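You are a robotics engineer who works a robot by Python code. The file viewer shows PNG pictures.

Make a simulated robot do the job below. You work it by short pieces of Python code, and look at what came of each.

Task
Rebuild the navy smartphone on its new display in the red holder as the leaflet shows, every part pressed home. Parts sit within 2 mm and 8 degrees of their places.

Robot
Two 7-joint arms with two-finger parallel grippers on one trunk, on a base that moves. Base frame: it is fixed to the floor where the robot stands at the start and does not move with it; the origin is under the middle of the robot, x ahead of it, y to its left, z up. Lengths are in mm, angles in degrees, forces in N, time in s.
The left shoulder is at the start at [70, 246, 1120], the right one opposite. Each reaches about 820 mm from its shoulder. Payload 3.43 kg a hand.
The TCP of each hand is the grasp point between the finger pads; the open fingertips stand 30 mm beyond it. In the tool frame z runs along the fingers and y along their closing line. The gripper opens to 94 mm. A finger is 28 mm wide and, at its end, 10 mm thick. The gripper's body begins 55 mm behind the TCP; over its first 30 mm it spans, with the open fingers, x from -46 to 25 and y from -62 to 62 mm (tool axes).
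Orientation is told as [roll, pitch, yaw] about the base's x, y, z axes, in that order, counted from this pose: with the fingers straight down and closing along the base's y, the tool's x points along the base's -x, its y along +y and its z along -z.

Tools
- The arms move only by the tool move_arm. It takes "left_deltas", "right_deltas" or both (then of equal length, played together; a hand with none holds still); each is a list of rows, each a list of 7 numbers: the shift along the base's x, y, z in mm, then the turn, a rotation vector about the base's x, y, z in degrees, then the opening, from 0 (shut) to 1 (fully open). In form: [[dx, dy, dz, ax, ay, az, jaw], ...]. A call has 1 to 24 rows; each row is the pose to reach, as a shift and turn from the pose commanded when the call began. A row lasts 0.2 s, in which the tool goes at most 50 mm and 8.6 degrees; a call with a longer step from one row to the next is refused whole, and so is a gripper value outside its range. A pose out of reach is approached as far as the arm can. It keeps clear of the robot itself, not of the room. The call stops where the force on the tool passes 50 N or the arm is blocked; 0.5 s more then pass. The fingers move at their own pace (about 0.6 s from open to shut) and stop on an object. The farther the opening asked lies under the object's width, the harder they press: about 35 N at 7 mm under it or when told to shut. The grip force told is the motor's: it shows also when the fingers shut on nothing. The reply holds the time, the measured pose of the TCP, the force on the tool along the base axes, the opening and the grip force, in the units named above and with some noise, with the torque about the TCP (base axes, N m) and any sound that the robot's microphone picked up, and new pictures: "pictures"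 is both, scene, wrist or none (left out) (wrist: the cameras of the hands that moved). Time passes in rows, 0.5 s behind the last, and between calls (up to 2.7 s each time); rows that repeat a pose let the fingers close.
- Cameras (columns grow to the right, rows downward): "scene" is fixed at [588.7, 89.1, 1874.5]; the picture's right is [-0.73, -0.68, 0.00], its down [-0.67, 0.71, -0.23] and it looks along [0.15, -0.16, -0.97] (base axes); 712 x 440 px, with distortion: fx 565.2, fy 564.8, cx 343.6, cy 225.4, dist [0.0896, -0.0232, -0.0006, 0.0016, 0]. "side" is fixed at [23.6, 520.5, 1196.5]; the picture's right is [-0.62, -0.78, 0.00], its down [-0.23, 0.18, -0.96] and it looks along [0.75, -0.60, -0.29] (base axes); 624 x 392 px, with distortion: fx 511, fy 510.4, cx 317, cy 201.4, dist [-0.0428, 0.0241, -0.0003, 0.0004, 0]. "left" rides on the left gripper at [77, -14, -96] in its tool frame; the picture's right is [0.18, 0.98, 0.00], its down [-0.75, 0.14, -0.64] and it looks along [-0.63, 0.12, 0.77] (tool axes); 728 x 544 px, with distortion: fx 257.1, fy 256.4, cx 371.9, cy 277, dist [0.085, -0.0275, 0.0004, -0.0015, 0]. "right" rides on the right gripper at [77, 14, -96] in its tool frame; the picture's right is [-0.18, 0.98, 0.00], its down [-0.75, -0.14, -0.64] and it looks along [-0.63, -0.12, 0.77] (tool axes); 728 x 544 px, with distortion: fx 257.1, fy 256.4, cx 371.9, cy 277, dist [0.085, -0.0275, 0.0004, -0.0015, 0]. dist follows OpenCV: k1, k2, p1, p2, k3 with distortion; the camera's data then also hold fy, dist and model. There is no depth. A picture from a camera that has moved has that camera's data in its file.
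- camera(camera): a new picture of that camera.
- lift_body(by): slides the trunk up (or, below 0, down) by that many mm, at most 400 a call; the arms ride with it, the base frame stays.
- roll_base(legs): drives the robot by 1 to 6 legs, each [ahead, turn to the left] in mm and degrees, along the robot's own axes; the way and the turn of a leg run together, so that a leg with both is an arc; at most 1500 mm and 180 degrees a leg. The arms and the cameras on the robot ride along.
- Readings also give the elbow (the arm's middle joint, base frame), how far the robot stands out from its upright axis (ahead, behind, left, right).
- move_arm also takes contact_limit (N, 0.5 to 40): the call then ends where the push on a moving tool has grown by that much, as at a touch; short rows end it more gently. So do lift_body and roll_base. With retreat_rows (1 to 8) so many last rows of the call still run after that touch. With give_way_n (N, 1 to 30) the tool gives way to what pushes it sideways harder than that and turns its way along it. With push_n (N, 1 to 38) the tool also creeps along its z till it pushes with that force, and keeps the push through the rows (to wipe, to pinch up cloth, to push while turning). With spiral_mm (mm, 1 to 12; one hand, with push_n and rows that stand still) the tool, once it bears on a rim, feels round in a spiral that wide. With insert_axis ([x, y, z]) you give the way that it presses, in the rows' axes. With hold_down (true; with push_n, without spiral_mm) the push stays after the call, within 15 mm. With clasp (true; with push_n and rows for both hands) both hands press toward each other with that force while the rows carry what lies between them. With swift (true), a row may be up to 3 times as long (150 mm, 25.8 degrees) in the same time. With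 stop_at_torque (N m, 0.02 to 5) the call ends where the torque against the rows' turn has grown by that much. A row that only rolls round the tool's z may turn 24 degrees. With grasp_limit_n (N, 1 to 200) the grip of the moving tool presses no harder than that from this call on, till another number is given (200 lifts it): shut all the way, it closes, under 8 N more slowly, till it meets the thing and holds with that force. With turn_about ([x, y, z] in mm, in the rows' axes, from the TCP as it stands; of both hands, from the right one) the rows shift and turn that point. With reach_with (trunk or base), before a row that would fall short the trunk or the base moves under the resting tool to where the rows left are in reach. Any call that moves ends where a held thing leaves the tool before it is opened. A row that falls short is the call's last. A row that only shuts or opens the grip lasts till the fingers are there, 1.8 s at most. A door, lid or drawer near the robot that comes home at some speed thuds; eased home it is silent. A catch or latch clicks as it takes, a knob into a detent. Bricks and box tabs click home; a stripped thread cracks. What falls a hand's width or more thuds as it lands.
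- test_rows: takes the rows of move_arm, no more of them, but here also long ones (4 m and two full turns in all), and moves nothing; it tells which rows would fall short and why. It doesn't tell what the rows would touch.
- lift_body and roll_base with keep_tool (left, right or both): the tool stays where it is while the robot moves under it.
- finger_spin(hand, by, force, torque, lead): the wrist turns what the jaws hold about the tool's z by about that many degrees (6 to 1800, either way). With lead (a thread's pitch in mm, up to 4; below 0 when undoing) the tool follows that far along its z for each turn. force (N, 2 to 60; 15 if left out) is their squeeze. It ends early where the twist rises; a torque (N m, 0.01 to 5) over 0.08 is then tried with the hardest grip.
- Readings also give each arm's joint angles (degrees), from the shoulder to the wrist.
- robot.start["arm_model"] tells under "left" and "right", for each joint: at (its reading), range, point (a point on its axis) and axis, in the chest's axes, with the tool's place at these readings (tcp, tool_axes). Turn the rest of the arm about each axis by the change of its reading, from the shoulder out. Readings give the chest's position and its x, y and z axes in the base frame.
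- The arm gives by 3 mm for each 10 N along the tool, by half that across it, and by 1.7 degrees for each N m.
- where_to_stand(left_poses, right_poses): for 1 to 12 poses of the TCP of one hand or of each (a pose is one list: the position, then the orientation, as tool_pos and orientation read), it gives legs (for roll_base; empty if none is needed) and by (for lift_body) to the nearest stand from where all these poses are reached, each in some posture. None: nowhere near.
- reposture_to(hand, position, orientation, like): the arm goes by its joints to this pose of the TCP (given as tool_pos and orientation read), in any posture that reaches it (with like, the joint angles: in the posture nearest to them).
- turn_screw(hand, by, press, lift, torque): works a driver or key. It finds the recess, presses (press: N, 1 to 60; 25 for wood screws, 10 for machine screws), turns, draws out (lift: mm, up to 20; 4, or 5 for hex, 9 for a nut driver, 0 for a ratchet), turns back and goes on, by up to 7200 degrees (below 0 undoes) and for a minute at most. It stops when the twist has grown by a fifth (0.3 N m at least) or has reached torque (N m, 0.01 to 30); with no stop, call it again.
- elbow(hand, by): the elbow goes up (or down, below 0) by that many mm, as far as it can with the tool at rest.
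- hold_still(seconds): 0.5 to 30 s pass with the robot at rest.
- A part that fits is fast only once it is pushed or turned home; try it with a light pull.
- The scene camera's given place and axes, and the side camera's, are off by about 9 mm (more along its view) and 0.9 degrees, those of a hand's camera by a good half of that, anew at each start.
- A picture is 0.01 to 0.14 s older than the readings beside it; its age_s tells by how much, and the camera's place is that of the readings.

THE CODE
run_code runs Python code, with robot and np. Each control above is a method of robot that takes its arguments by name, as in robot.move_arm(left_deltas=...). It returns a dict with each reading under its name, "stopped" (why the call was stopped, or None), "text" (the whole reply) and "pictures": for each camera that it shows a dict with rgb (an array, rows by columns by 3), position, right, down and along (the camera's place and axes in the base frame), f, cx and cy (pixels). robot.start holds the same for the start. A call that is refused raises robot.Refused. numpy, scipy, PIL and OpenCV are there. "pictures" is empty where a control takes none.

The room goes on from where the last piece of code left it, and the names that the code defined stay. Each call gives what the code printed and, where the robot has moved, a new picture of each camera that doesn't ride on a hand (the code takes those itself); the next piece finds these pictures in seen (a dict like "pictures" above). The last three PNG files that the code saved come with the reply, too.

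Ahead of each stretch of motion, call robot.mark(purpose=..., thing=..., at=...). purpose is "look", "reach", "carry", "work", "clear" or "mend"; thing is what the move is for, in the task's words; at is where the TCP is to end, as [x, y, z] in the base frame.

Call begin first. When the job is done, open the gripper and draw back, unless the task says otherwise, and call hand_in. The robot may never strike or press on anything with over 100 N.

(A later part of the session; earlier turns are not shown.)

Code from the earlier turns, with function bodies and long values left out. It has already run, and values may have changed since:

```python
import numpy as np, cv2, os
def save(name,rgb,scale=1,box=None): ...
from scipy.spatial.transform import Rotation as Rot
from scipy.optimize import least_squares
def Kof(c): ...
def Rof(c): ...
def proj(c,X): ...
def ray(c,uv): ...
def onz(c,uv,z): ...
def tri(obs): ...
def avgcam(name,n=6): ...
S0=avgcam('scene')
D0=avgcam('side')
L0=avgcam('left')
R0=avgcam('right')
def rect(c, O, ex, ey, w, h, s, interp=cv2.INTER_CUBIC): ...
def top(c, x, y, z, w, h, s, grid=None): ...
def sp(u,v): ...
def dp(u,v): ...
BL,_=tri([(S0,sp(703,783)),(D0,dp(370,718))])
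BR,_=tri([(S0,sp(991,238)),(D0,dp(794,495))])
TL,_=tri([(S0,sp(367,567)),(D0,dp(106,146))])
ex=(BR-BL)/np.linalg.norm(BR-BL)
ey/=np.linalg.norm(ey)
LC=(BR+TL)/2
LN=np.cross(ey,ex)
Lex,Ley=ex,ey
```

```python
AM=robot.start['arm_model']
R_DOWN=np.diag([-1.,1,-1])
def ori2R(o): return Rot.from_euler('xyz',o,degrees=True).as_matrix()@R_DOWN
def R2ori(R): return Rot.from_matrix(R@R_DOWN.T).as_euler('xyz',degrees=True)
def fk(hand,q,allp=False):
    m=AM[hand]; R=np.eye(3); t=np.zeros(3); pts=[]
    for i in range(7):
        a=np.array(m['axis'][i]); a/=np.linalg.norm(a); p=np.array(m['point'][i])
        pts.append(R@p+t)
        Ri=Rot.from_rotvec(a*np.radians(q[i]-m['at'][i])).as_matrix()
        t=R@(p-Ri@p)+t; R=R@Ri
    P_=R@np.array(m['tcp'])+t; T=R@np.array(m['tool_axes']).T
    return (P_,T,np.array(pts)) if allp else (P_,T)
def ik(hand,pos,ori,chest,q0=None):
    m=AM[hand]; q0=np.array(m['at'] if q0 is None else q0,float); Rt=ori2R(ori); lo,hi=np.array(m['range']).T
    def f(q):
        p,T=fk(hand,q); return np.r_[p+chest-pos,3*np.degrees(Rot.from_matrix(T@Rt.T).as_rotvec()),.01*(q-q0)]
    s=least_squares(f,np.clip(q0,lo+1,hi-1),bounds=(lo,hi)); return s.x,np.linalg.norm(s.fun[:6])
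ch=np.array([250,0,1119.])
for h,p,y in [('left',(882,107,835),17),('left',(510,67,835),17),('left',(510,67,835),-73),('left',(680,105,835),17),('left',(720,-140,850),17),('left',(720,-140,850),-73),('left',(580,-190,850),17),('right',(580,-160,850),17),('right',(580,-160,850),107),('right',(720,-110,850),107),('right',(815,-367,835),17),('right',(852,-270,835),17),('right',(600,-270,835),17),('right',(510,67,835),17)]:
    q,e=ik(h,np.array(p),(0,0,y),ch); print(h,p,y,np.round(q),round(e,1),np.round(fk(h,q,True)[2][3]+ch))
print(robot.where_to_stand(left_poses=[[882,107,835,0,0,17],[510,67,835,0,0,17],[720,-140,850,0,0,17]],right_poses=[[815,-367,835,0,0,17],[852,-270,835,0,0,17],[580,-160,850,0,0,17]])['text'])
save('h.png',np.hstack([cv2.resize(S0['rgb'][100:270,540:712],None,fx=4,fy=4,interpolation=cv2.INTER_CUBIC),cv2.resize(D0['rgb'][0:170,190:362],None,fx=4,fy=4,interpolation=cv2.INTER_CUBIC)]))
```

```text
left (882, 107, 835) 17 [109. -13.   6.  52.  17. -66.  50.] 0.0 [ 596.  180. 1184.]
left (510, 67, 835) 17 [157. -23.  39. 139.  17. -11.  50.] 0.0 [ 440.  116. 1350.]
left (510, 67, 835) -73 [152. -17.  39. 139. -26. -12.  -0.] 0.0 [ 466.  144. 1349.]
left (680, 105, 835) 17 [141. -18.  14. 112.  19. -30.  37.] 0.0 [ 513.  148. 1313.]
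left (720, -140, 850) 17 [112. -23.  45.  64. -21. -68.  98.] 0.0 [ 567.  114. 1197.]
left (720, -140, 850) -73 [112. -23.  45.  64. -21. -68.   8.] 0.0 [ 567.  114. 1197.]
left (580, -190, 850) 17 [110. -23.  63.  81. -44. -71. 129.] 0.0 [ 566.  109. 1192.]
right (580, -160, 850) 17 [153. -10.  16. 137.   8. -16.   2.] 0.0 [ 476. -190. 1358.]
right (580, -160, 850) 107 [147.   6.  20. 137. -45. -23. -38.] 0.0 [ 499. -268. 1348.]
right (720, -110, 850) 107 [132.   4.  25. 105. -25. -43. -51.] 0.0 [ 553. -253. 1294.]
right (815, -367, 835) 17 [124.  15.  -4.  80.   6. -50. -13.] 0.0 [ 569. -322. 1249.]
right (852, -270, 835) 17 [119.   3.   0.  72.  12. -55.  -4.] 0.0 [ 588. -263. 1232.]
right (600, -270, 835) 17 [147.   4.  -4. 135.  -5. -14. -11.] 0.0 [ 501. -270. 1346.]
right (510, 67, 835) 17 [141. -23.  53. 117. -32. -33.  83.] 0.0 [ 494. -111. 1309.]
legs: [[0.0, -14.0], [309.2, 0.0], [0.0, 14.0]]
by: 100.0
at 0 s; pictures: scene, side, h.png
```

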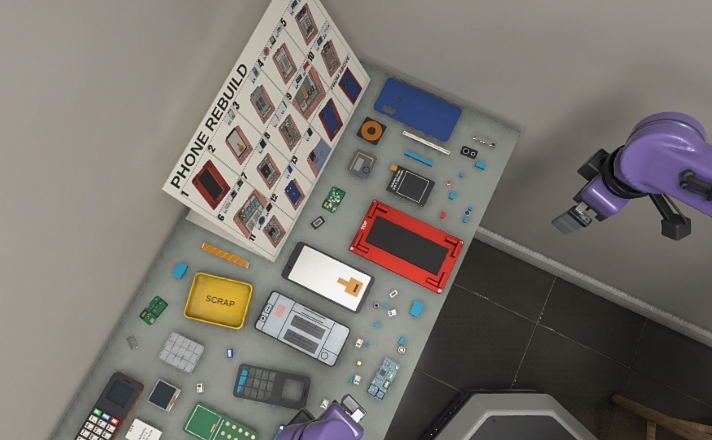

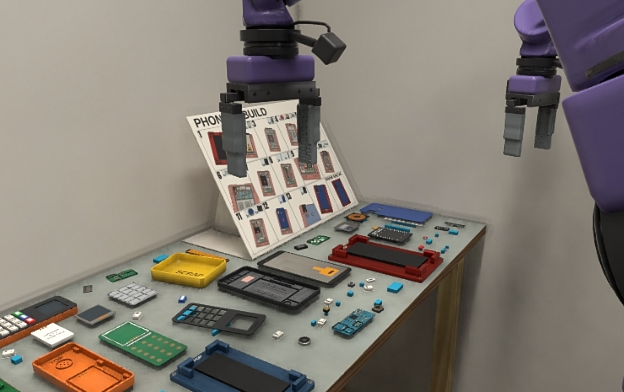

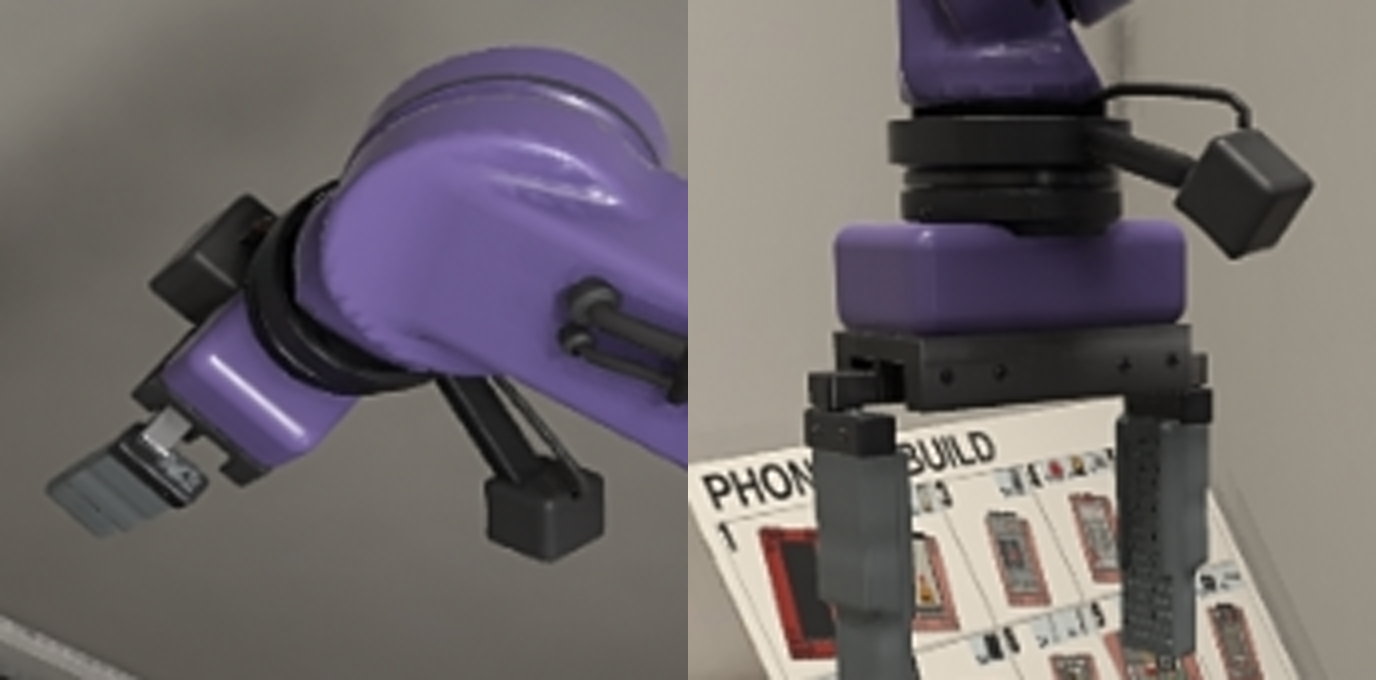

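```python
r=robot.camera(camera='right'); print(r.keys())
ps=[robot.camera(camera='right')['pictures']['right'] for _ in range(6)]
print(np.array([np.r_[p['position'],p['along']*100] for p in ps]))
print(np.std([p['rgb'].astype(float) for p in ps],0).mean())
print(R0['position'],L0['position'])
import time
print(ori2R([0,-60,17]))
```

```text
dict_keys(['stopped', 'text', 'taken', 'pictures'])
[[ 410.8  -324.   1137.1    63.02  -11.88  -76.72]
 [ 410.8  -324.   1137.1    63.02  -11.88  -76.72]
 [ 410.8  -324.   1137.1    63.02  -11.88  -76.72]
 [ 410.8  -324.   1137.1    63.02  -11.88  -76.72]
 [ 410.8  -324.   1137.1    63.02  -11.88  -76.72]
 [ 410.8  -324.   1137.1    63.02  -11.88  -76.72]]
5.499825245198118
[ 410.8 -324.  1137.1] [ 460.3  160.1 1176.7]
[[-0.48 -0.29  0.83]
 [-0.15  0.96  0.25]
 [-0.87 -0.   -0.5 ]]
at 0 s; pictures: none, as the robot has not moved
```

```python
import pickle
from scipy.spatial.transform import Slerp
ST=dict(robot.start); JAW={'left':1.,'right':1.}; LOG=[]; PICS=[]
def upd(r):
    for k,v in r.items():
        if k not in('pictures',): ST[k]=v
    LOG.append({k:v for k,v in r.items() if k!='pictures'}); return r
def pose(h): return np.array(ST[h+'_tool_pos'],float),ori2R(ST[h+'_orientation'])
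def rep(h=None):
    for a in ([h] if h else ['left','right']):
        print(a,ST[a+'_tool_pos'],ST[a+'_orientation'],'F',ST[a+'_contact_force'],'T',ST[a+'_ft_torque'],'open',ST[a+'_opening'],'grip',ST[a+'_grip_force'],'q',np.round(ST[a+'_joint angles']).astype(int).tolist(),'elb',np.round(ST[a+'_elbow']).astype(int).tolist())
    print('t',ST['time_s'],'stopped:',ST['stopped'],'chest',ST['chest position'],[l for l in ST['text'].split('\n') if any(w in l.lower() for w in('sound','click','thud','heard','short','note'))])
def asR(o): o=np.array(o,float); return o if o.shape==(3,3) else ori2R(o)
def path(h,wps,step=40,astep=7,n=None,blend=25):
    # wps: (pos, ori or None, jaw or None); gives dense path and its cost
    p0,R0_=pose(h); Ps=[p0];Rs=[R0_];Js=[JAW[h]]
    for w in wps:
        Ps.append(np.array(w[0],float)); Rs.append(Rs[-1] if len(w)<2 or w[1] is None else asR(w[1])); Js.append(Js[-1] if len(w)<3 or w[2] is None else w[2])
    c=[0]
    for i in range(1,len(Ps)):
        c.append(c[-1]+max(np.linalg.norm(Ps[i]-Ps[i-1])/step,np.degrees(Rot.from_matrix(Rs[i]@Rs[i-1].T).magnitude())/astep,1e-3))
    return np.array(c),np.array(Ps),Rot.from_matrix(np.array(Rs)),np.array(Js)
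def mkrows(h,pa,n,ease=True):
    c,Ps,Rs,Js=pa; t=np.arange(1,n+1)/n
    if ease and n>=3:
        a=min(.5,1.6/n); v=1/(1-a)
        t=np.where(t<a,v*t*t/(2*a),np.where(t>1-a,1-v*(1-t)**2/(2*a),v*(t-a/2)))
    s=np.clip(t,0,1)*c[-1]
    P_=np.stack([np.interp(s,c,Ps[:,k]) for k in range(3)],1); R_=Slerp(c,Rs)(s); J=np.interp(s,c,Js)
    rv=np.degrees((R_*Rs[0].inv()).as_rotvec())
    return np.c_[P_-Ps[0],rv,J].round(3).tolist()
def plan(left=None,right=None,step=40,astep=7,hold=0,n=None):
    pas={h:path(h,w,step,astep) for h,w in(('left',left),('right',right)) if w}
    cm=max(p[0][-1] for p in pas.values())
    if n is None: n=max(1,int(np.ceil(cm+(1.6 if cm>1.2 else 0))))
    kw={}
    for h,p in pas.items():
        rows=mkrows(h,p,n); rows+= [rows[-1]]*hold; kw[h+'_deltas']=rows
    return kw
def go(left=None,right=None,step=40,astep=7,hold=0,n=None,test=False,quiet=False,**kw):
    rows=plan(left,right,step,astep,hold,n)
    if test: print({k:len(v) for k,v in rows.items()},robot.test_rows(**rows)['text']); return
    r=upd(robot.move_arm(**rows,**kw))
    for k,v in rows.items(): JAW[k[:-7]]=v[-1][6]
    if not quiet:
        for k in rows: rep(k[:-7])
    return r
def snap(h,tag='',n=8):
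    c=avgcam(h,n); c['hand']=h; c['tag']=tag; c['tp'],c['tR']=pose(h); c['open']=ST[h+'_opening']; c['q']=ST[h+'_joint angles']; c['chest']=ST['chest position']; c['id']=len(PICS); PICS.append(c); return c
for c,h in((L0,'left'),(R0,'right')):
    c['hand']=h;c['tag']='start';c['tp'],c['tR']=pose(h);c['open']=94;c['id']=len(PICS);PICS.append(c)
LN=LN/np.linalg.norm(LN)
def leafpose(a,b,d=170,hand='right'):
    Rr=ori2R([0,-60,17]); cam=LC+a*Lex+b*Ley+d*LN
    return cam-Rr@np.array([77,14 if hand=='right' else -14,-96]),Rr
for b in(-35,55,135): print(leafpose(-85,b,170,'left')[0],leafpose(95,b,170)[0])
# the poses before the drive: the first leaflet view, less the drive, 45 mm short
D=np.array([260,-60,0])
wl=[(leafpose(-85,-35,215,'left')[0]-D,[0,-60,17])]; wr=[(leafpose(95,-35,215)[0]-D,[0,-60,17])]
print(wl,wr); go(wl,wr,test=True)
```

```text
[ 903.94  -32.07 1069.29] [ 965.18 -230.84 1071.66]
[861.4  -46.27 991.25] [ 922.64 -245.03  993.63]
[823.59 -58.89 921.89] [ 884.83 -257.65  924.26]
[(array([ 606.57,   16.71, 1091.7 ]), [0, -60, 17])] [(array([ 667.81, -182.06, 1094.07]), [0, -60, 17])]
{'left_deltas': 11, 'right_deltas': 11} every row is in reach
at 0 s; pictures: scene, side
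```

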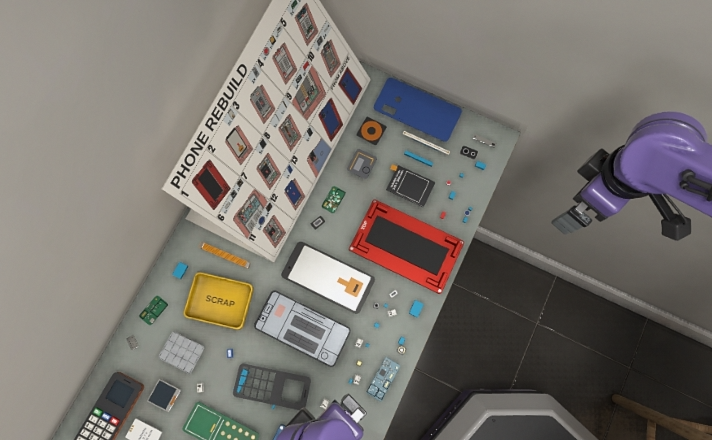

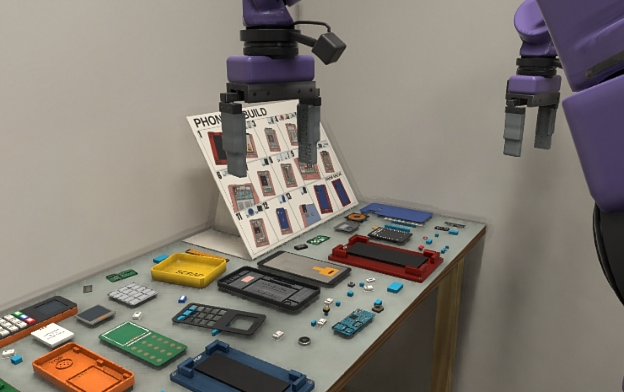

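```python
tb=np.array([259.2,-18.1,0]); Rb=Rot.from_euler('z',-8,degrees=True).as_matrix()
pl=leafpose(-85,-35,215,'left')[0]; pr=leafpose(95,-35,215)[0]
wl=[(Rb.T@(pl-tb),[0,-60,25])]; wr=[(Rb.T@(pr-tb),[0,-60,25])]
print(wl,wr); go(wl,wr,test=True)
robot.mark(purpose='look',thing='leaflet',at=pr.round().tolist())
go(wl,wr)
a=snap('left','predrive'); b=snap('right','predrive')
save('h.png',np.hstack([a['rgb'][::-1,::-1],b['rgb'][::-1,::-1]]),1.2)
print(ST['stands out'])
```

```text
[(array([ 604.96,   59.58, 1091.7 ]), [0, -60, 25])] [(array([ 693.27, -128.72, 1094.07]), [0, -60, 25])]
{'left_deltas': 11, 'right_deltas': 11} every row is in reach
left [605.6, 57.5, 1091.7] [-0.4, -60.1, 25.4] F [0.8, 0.1, 0.2] T [-0.02, 0.01, -0.02] open 93.8 grip 0.0 q [146, -5, 39, 95, -72, -71, 134] elb [250, 203, 1346]
t 3.9 stopped: None chest [1.1, 0.4, 1119.1] []
right [693.0, -129.6, 1094.9] [0.3, -60.0, 24.7] F [0.3, 0.4, -0.7] T [0.02, -0.01, 0.02] open 94.3 grip 0.0 q [143, 15, 22, 91, -2, -1, -27] elb [261, -314, 1333]
t 3.9 stopped: None chest [1.1, 0.4, 1119.1] []
[747.0, 272.0, 309.0, 382.0]
at 4 s; pictures: scene, side, h.png
```

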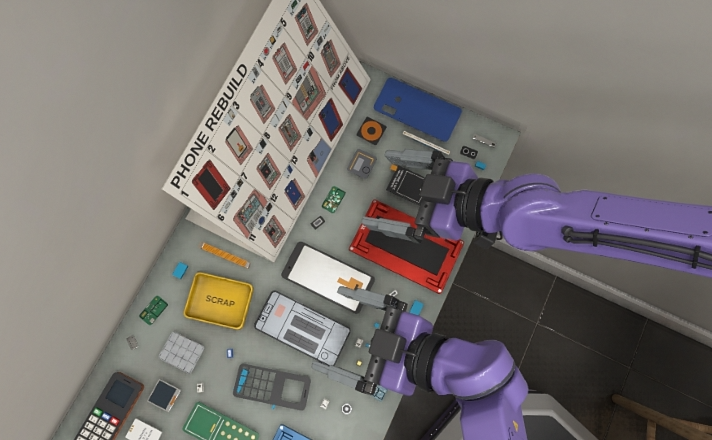

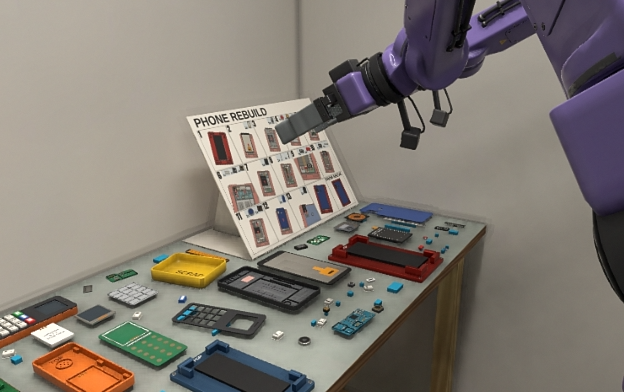

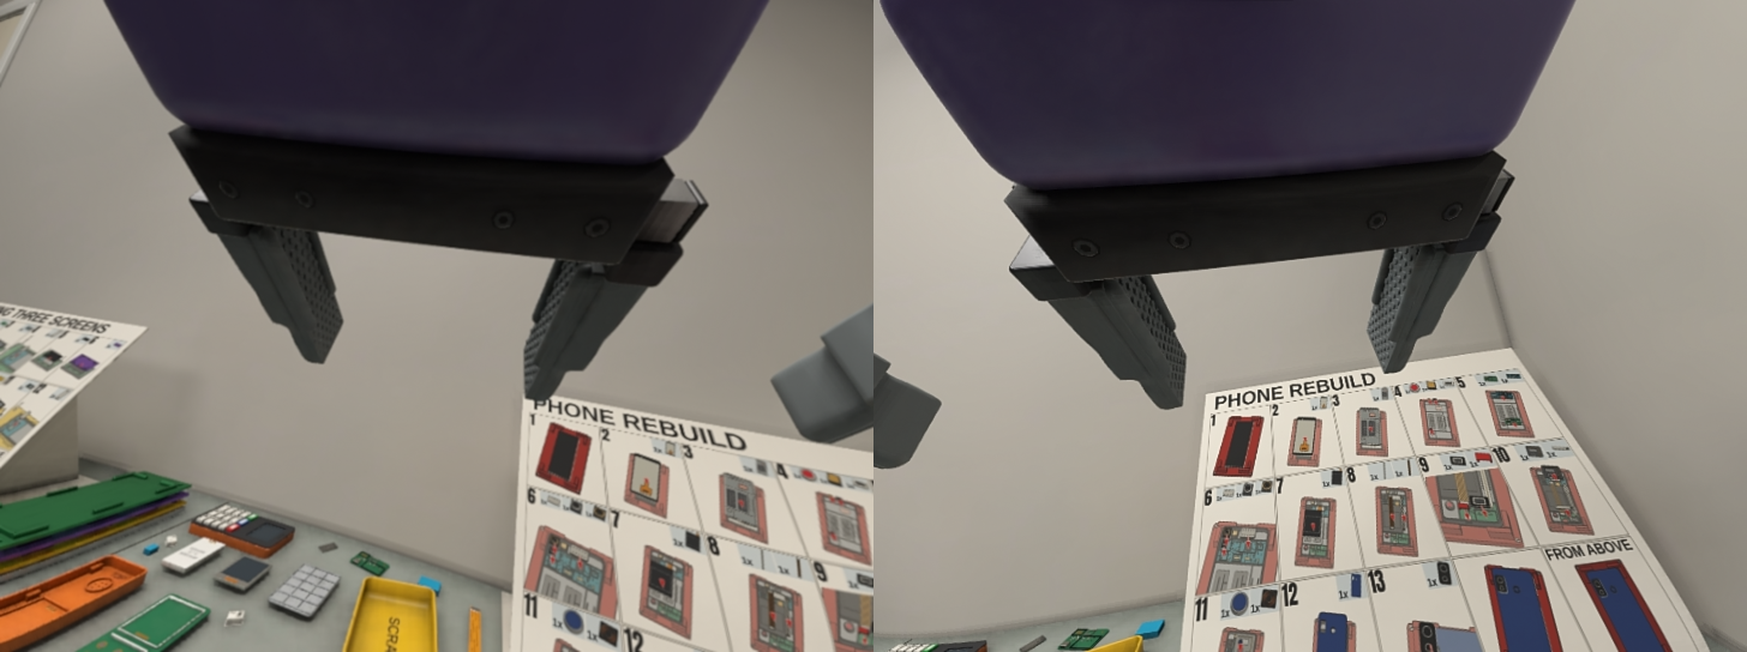

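```python
robot.mark(purpose='look',thing='leaflet',at=pr.round().tolist())
r=upd(robot.roll_base(legs=[[260,-8]])); rep(); print(r['text'])
a=snap('left','leaf0'); b=snap('right','leaf0')
save('l.png',rect(a,LC-85*Lex-50*Ley,Lex,Ley,260,200,5.5))
save('r.png',rect(b,LC+85*Lex-50*Ley,Lex,Ley,260,200,5.5))
```

```text
left [866.3, -42.3, 1089.7] [-0.3, -60.2, 17.4] F [-0.4, -0.2, -0.5] T [-0.01, 0.0, -0.02] open 93.8 grip 0.1 q [146, -5, 39, 95, -72, -71, 134] elb [535, 150, 1344]
right [928.7, -242.3, 1094.6] [0.5, -60.0, 16.8] F [0.8, 0.0, 0.8] T [0.01, 0.03, -0.02] open 94.3 grip 0.1 q [143, 16, 22, 91, -2, -1, -27] elb [476, -366, 1333]
t 6.4 stopped: None chest [259.2, -18.2, 1120.4] []
time_s: 6.4
left_tool_pos: [866.3, -42.3, 1089.7]
left_orientation: [-0.3, -60.2, 17.4]
left_contact_force: [-0.4, -0.2, -0.5]
left_ft_torque: [-0.01, 0.0, -0.02]
left_opening: 93.8
left_grip_force: 0.1
left_joint angles: [146.0, -5.3, 39.1, 94.6, -72.3, -71.3, 133.5]
left_elbow: [535.4, 149.6, 1343.7]
right_tool_pos: [928.7, -242.3, 1094.6]
right_orientation: [0.5, -60.0, 16.8]
right_contact_force: [0.8, 0.0, 0.8]
right_ft_torque: [0.01, 0.03, -0.02]
right_opening: 94.3
right_grip_force: 0.1
right_joint angles: [143.2, 15.5, 21.9, 90.7, -1.6, -1.3, -26.7]
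right_elbow: [476.1, -366.2, 1332.8]
trunk travel left (down, up): [-700.0, 140.0]
robot x, y, heading: [258.5, -19.3, -7.9]
stands out: [746.0, 272.0, 309.0, 383.0]
chest position: [259.2, -18.2, 1120.4]
chest axes: [[0.9905, -0.1375, 0.0006], [0.1375, 0.9905, 0.0], [-0.0006, 0.0001, 1.0]]
at 6 s; pictures: scene, side, l.png, r.png
```

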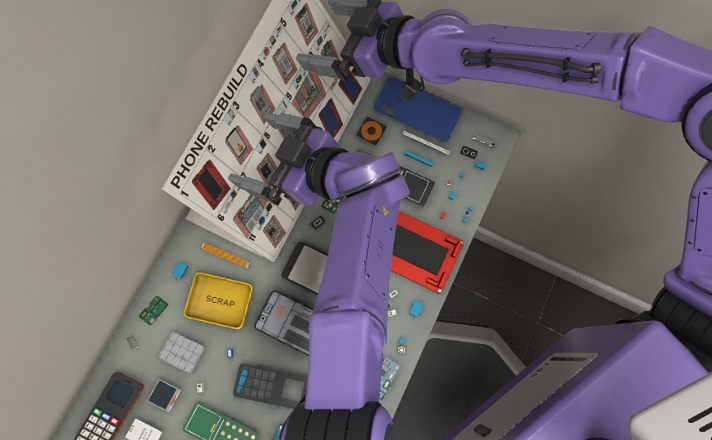

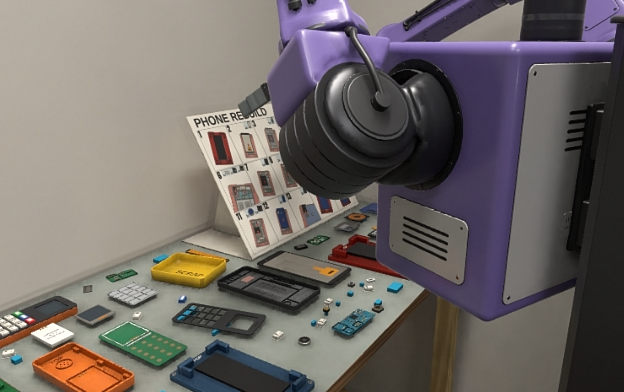

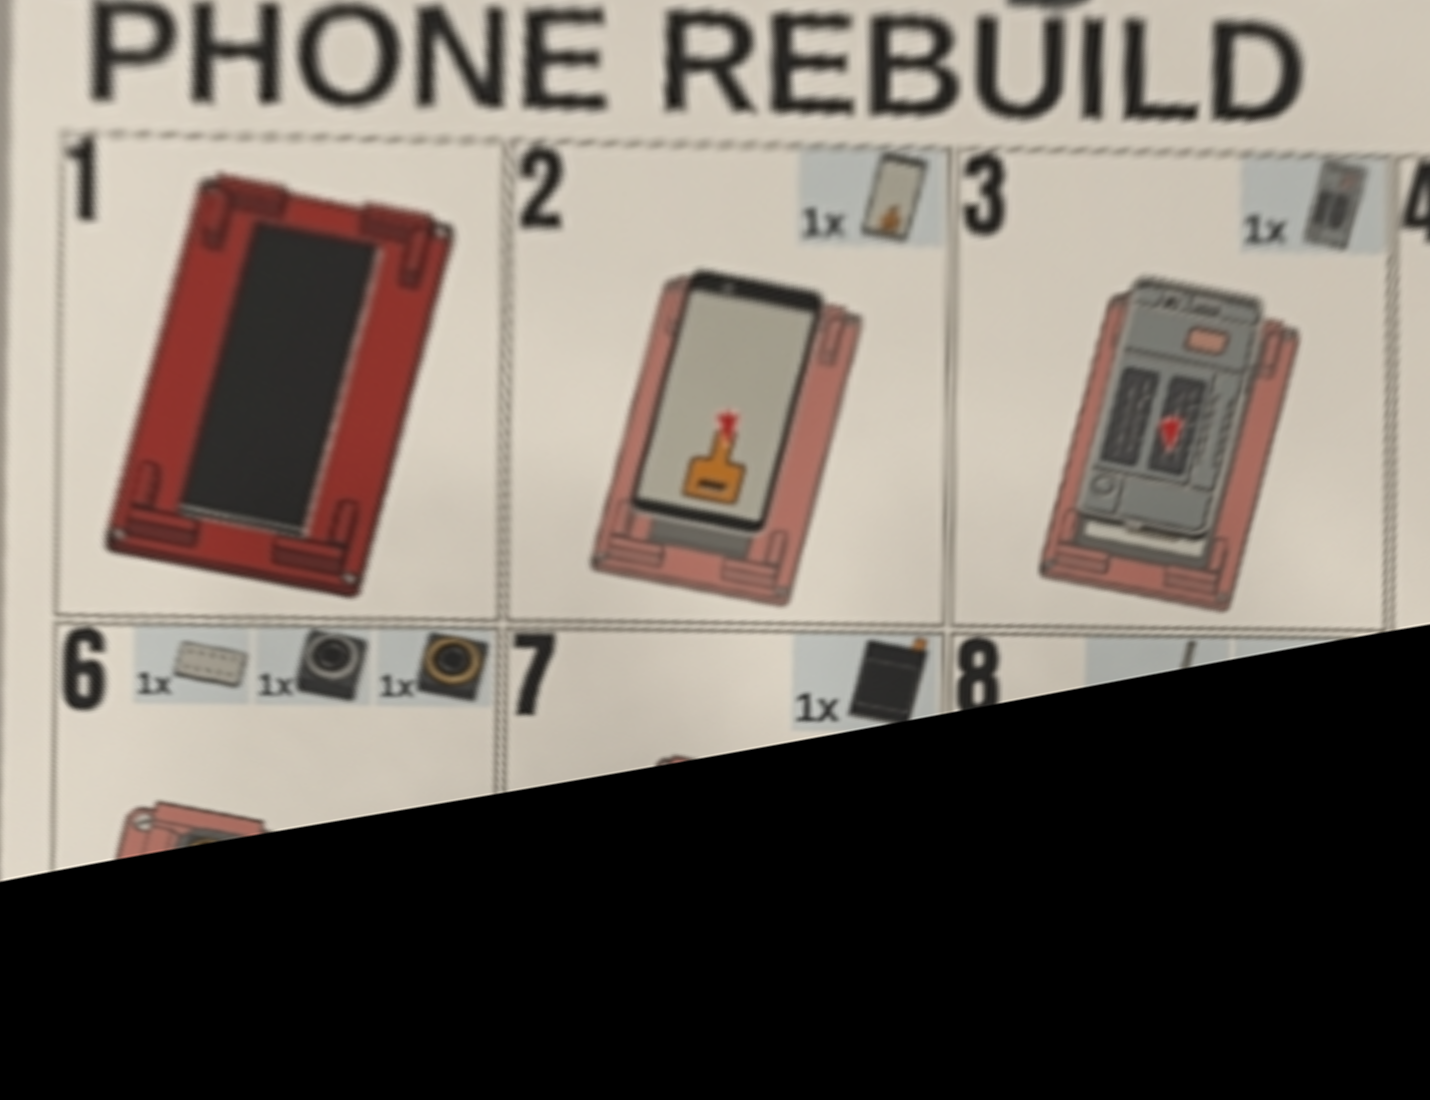

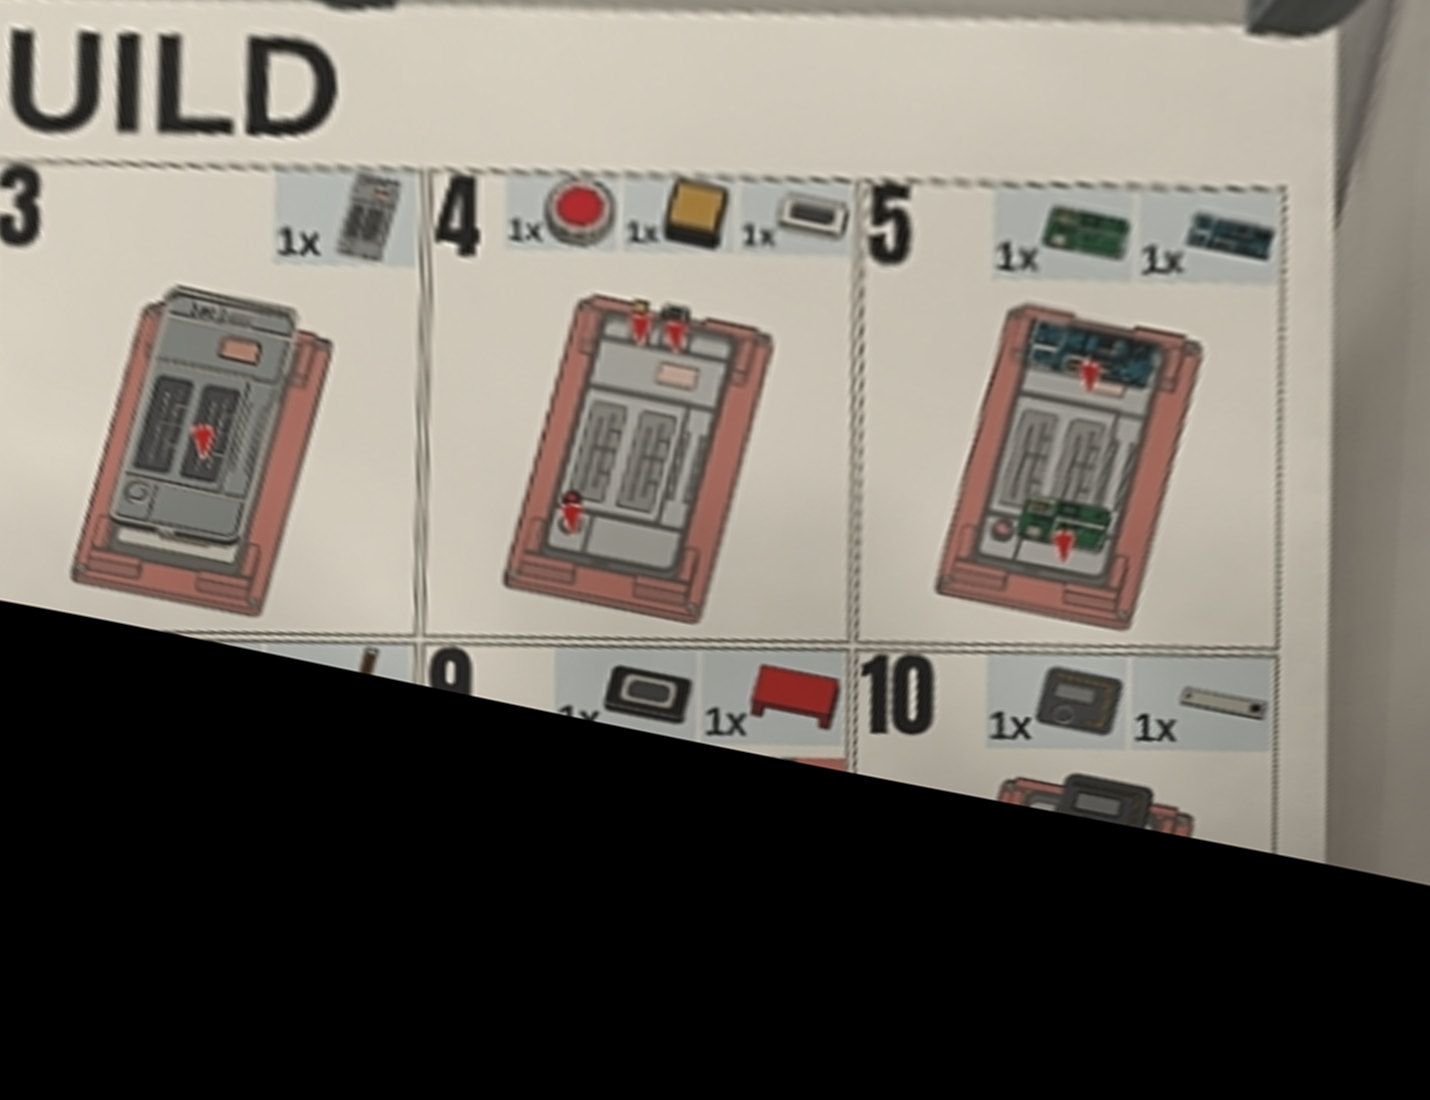

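```python
def lp(a,u,v,ca): # rect pixel -> raw pixel
    X=LC+ca*Lex-50*Ley+(u-715)/5.5*Lex+(v-550)/5.5*Ley
    return proj(a,X)[0]
a,b=PICS[4],PICS[5]
for pa,pb in [((1170,432),(203,440)),((1207,341),(241,350)),((1103,484),(137,493)),((1392,157),(421,169)),((1388,627),(417,637))]:
    X,e=tri([(a,lp(a,*pa,-85)),(b,lp(b,*pb,85))]); print(X,(X-LC)@LN,e)
save('l.png',np.hstack([rect(PICS[2],LC,Lex,Ley,440,320,1.8),rect(PICS[3],LC,Lex,Ley,440,320,1.8)]))
```

```text
[ 967.14 -111.41 1000.4 ] 6.869744612271007 [array([-0.1, -1.3]), array([-0.1,  1.4])]
[ 976.81 -115.11 1014.23] 6.659525906786384 [array([-0.1, -1.3]), array([-0.1,  1.3])]
[ 959.49 -101.62  992.15] 6.678480810801928 [array([-0.1, -1.6]), array([-0.2,  1.7])]
[1000.49 -140.86 1042.68] 7.577796522894721 [array([-0.1, -1.4]), array([0.1, 1.3])]
[ 961.34 -153.33  971.39] 7.686902635625145 [array([-0.5, -2.2]), array([-0.1,  2.2])]
at 6 s; pictures: l.png
```

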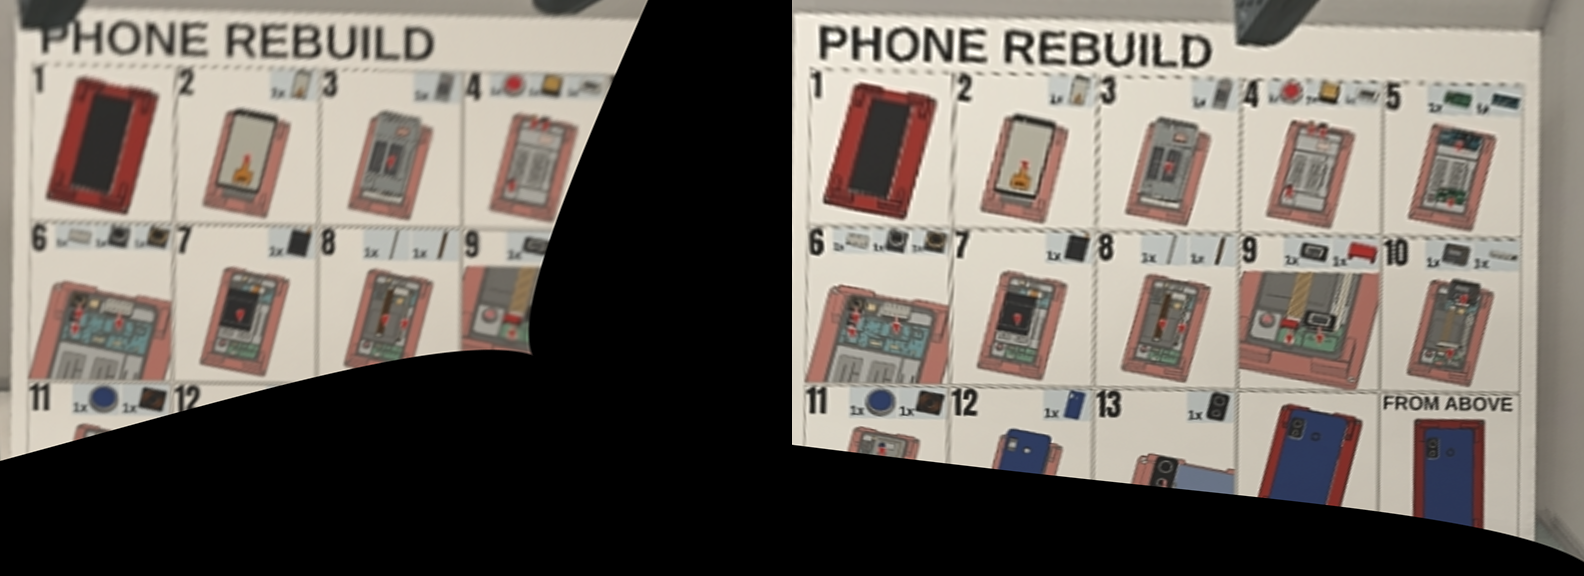

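```python
LC=LC+7*LN
def lw(a,b,d,h): p,Rr=leafpose(a,b,d,h); return [(p,Rr)]
robot.mark(purpose='look',thing='leaflet',at=leafpose(95,58,153)[0].round().tolist())
go(lw(-100,-28,155,'left'),lw(100,-28,155,'right'))
a1=snap('left','leaf1'); b1=snap('right','leaf1')
go(lw(-100,58,153,'left'),lw(95,58,153,'right'))
a2=snap('left','leaf2'); b2=snap('right','leaf2')
save('a.png',rect(b1,LC+125*Lex-68*Ley,Lex,Ley,165,92,9.5))
save('l.png',rect(a2,LC-115*Lex+17*Ley,Lex,Ley,165,92,9.5))
save('r.png',rect(b2,LC+125*Lex+20*Ley,Lex,Ley,165,92,9.5))
```

```text
left [902.6, -18.2, 1059.6] [-0.3, -60.2, 17.3] F [0.4, -0.3, -0.1] T [0.03, 0.02, 0.0] open 93.8 grip 0.1 q [141, -4, 34, 92, -79, -66, 133] elb [556, 150, 1327]
t 7.6 stopped: None chest [259.3, -18.4, 1120.4] []
right [968.5, -233.7, 1061.5] [0.3, -60.0, 16.7] F [0.1, -0.1, -0.3] T [0.0, 0.02, 0.01] open 94.3 grip 0.0 q [132, 13, 25, 79, -2, -2, -27] elb [515, -351, 1292]
t 7.6 stopped: None chest [259.3, -18.4, 1120.4] []
left [864.8, -29.0, 983.0] [0.5, -59.8, 16.7] F [-0.1, 0.9, 0.2] T [-0.01, 0.02, -0.01] open 93.8 grip 0.0 q [137, -11, 33, 98, -83, -67, 148] elb [562, 120, 1309]
t 8.9 stopped: None chest [260.1, -18.7, 1120.4] []
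right [931.3, -243.8, 985.5] [-0.2, -60.1, 17.3] F [-0.4, -0.7, 0.6] T [0.02, -0.03, 0.03] open 94.3 grip 0.1 q [129, 19, 25, 91, -11, 13, -34] elb [514, -385, 1275]
t 8.9 stopped: None chest [260.1, -18.7, 1120.4] []
at 9 s; pictures: scene, side, a.png, l.png, r.png
```

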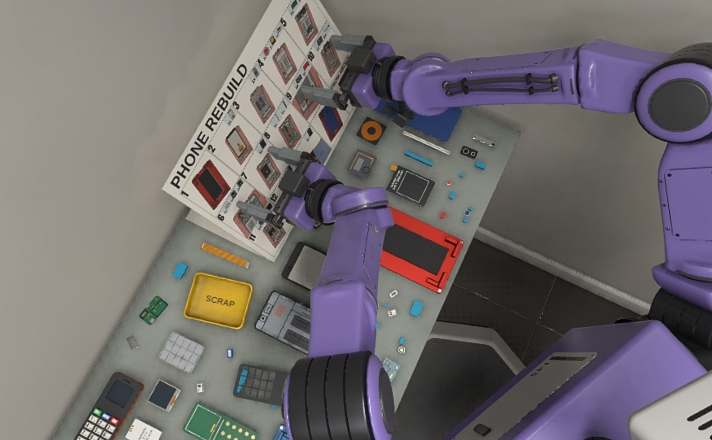

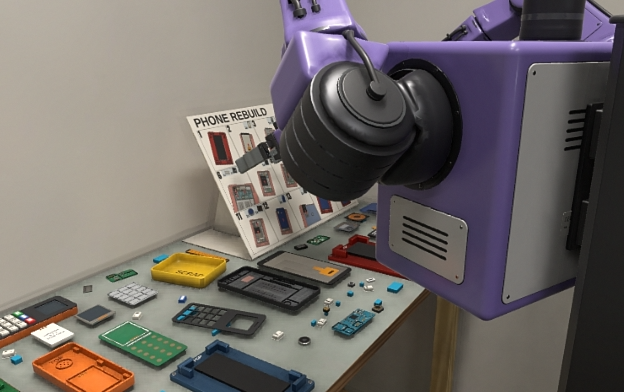

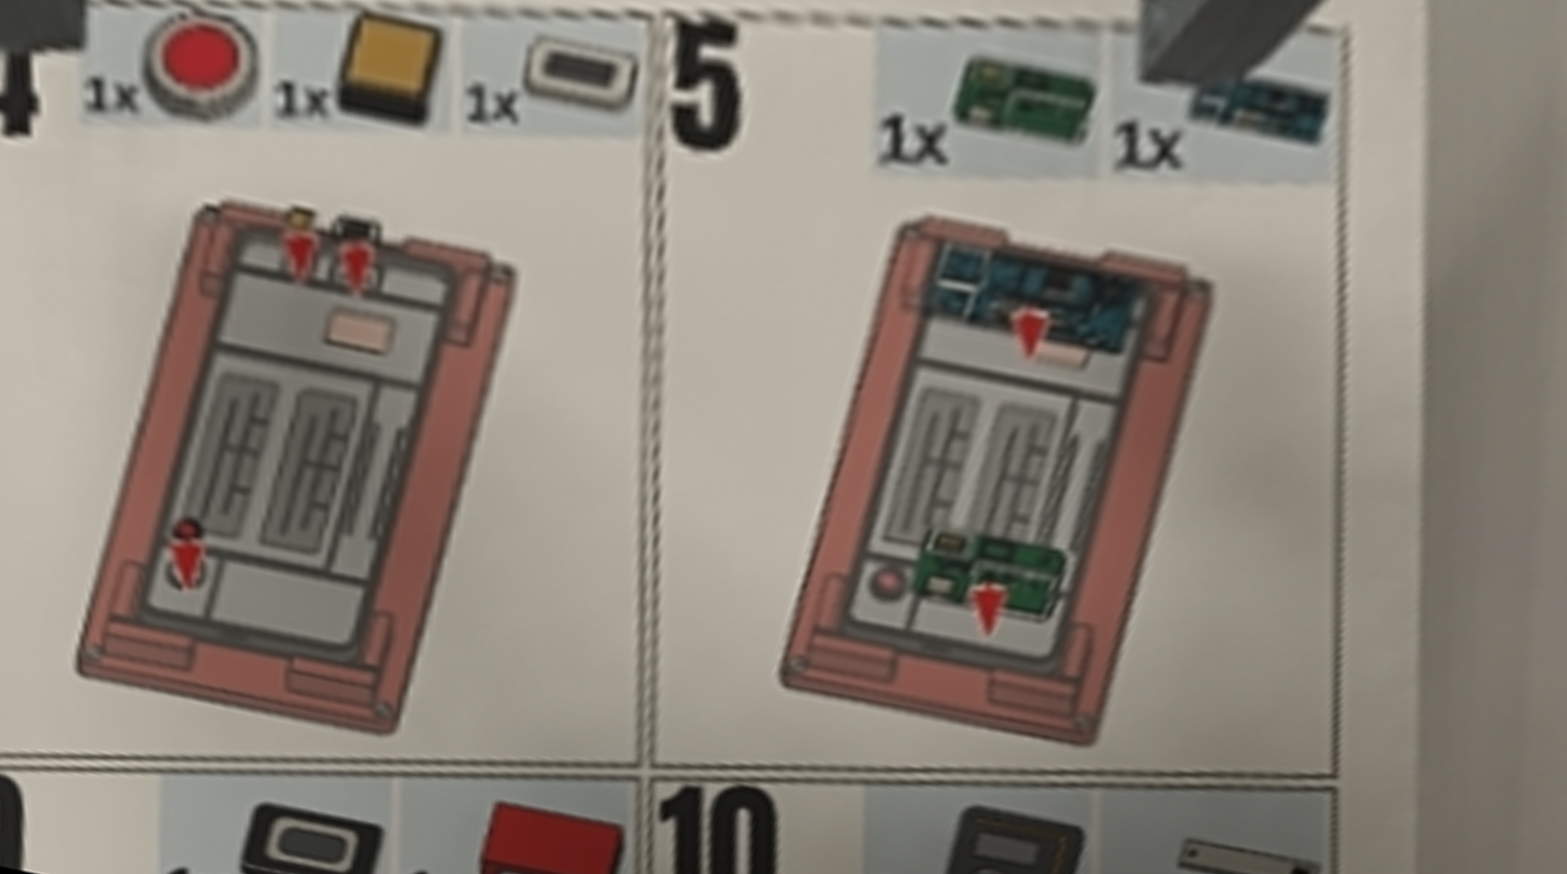

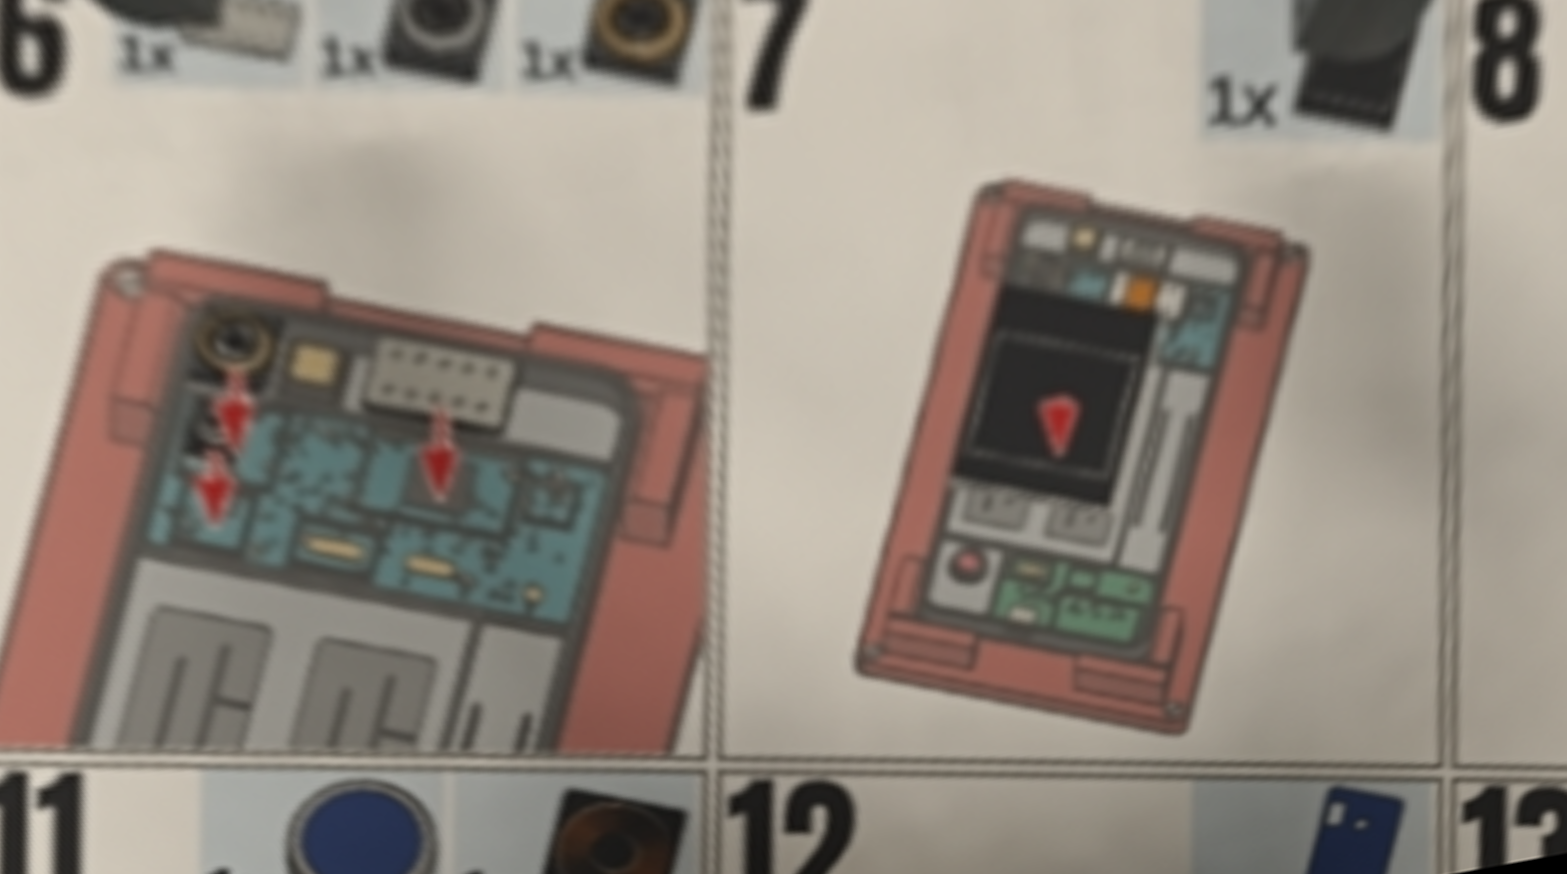

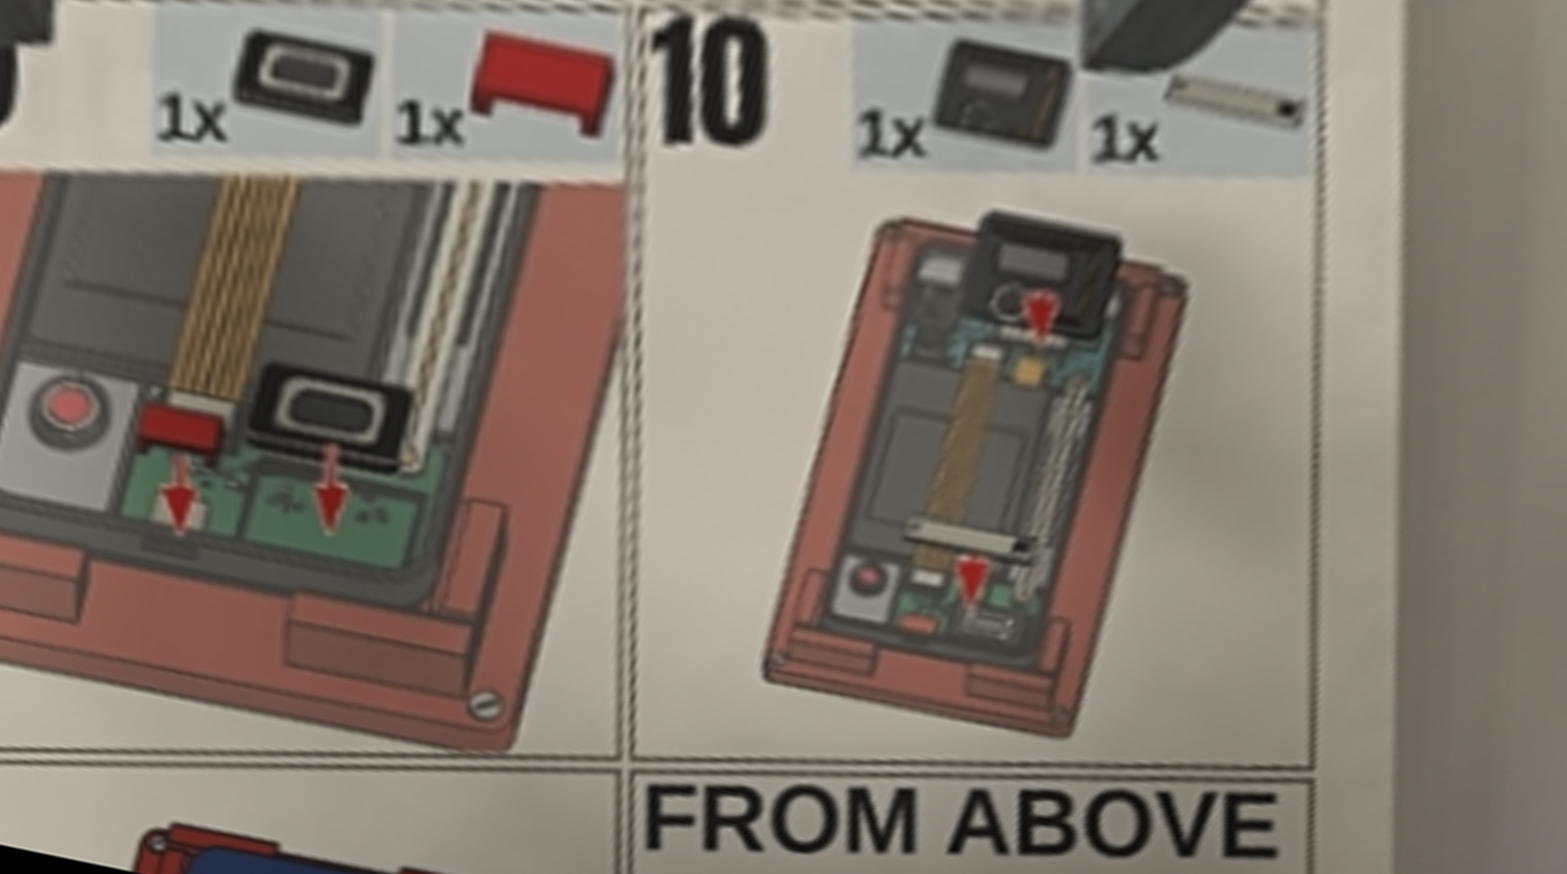

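```python
robot.mark(purpose='look',thing='leaflet',at=leafpose(75,135,155)[0].round().tolist())
go(lw(-115,135,155,'left'),lw(70,135,155,'right'))
a3=snap('left','leaf3'); b3=snap('right','leaf3')
save('a.png',np.hstack([rect(a2,LC+5*Lex+17*Ley,Lex,Ley,82,92,9.5),rect(b2,LC+5*Lex+20*Ley,Lex,Ley,82,92,9.5)]))
save('l.png',rect(a3,LC-115*Lex+100*Ley,Lex,Ley,165,92,9.5))
save('r.png',rect(b3,LC+85*Lex+105*Ley,Lex,Ley,245,92,7))
```

```text
left [822.3, -27.8, 917.1] [-0.2, -60.1, 16.9] F [-0.8, 0.4, -0.4] T [-0.01, -0.03, -0.01] open 93.8 grip 0.1 q [130, -12, 34, 104, -90, -76, 164] elb [584, 111, 1280]
t 10.4 stopped: None chest [260.2, -18.6, 1120.6] []
right [883.8, -231.0, 921.0] [-0.2, -59.8, 17.1] F [0.4, -0.2, -0.5] T [0.0, -0.02, 0.0] open 94.3 grip 0.0 q [125, 21, 24, 101, -17, 27, -38] elb [522, -397, 1256]
t 10.4 stopped: None chest [260.2, -18.6, 1120.6] []
at 10 s; pictures: scene, side, a.png, l.png, r.png
```

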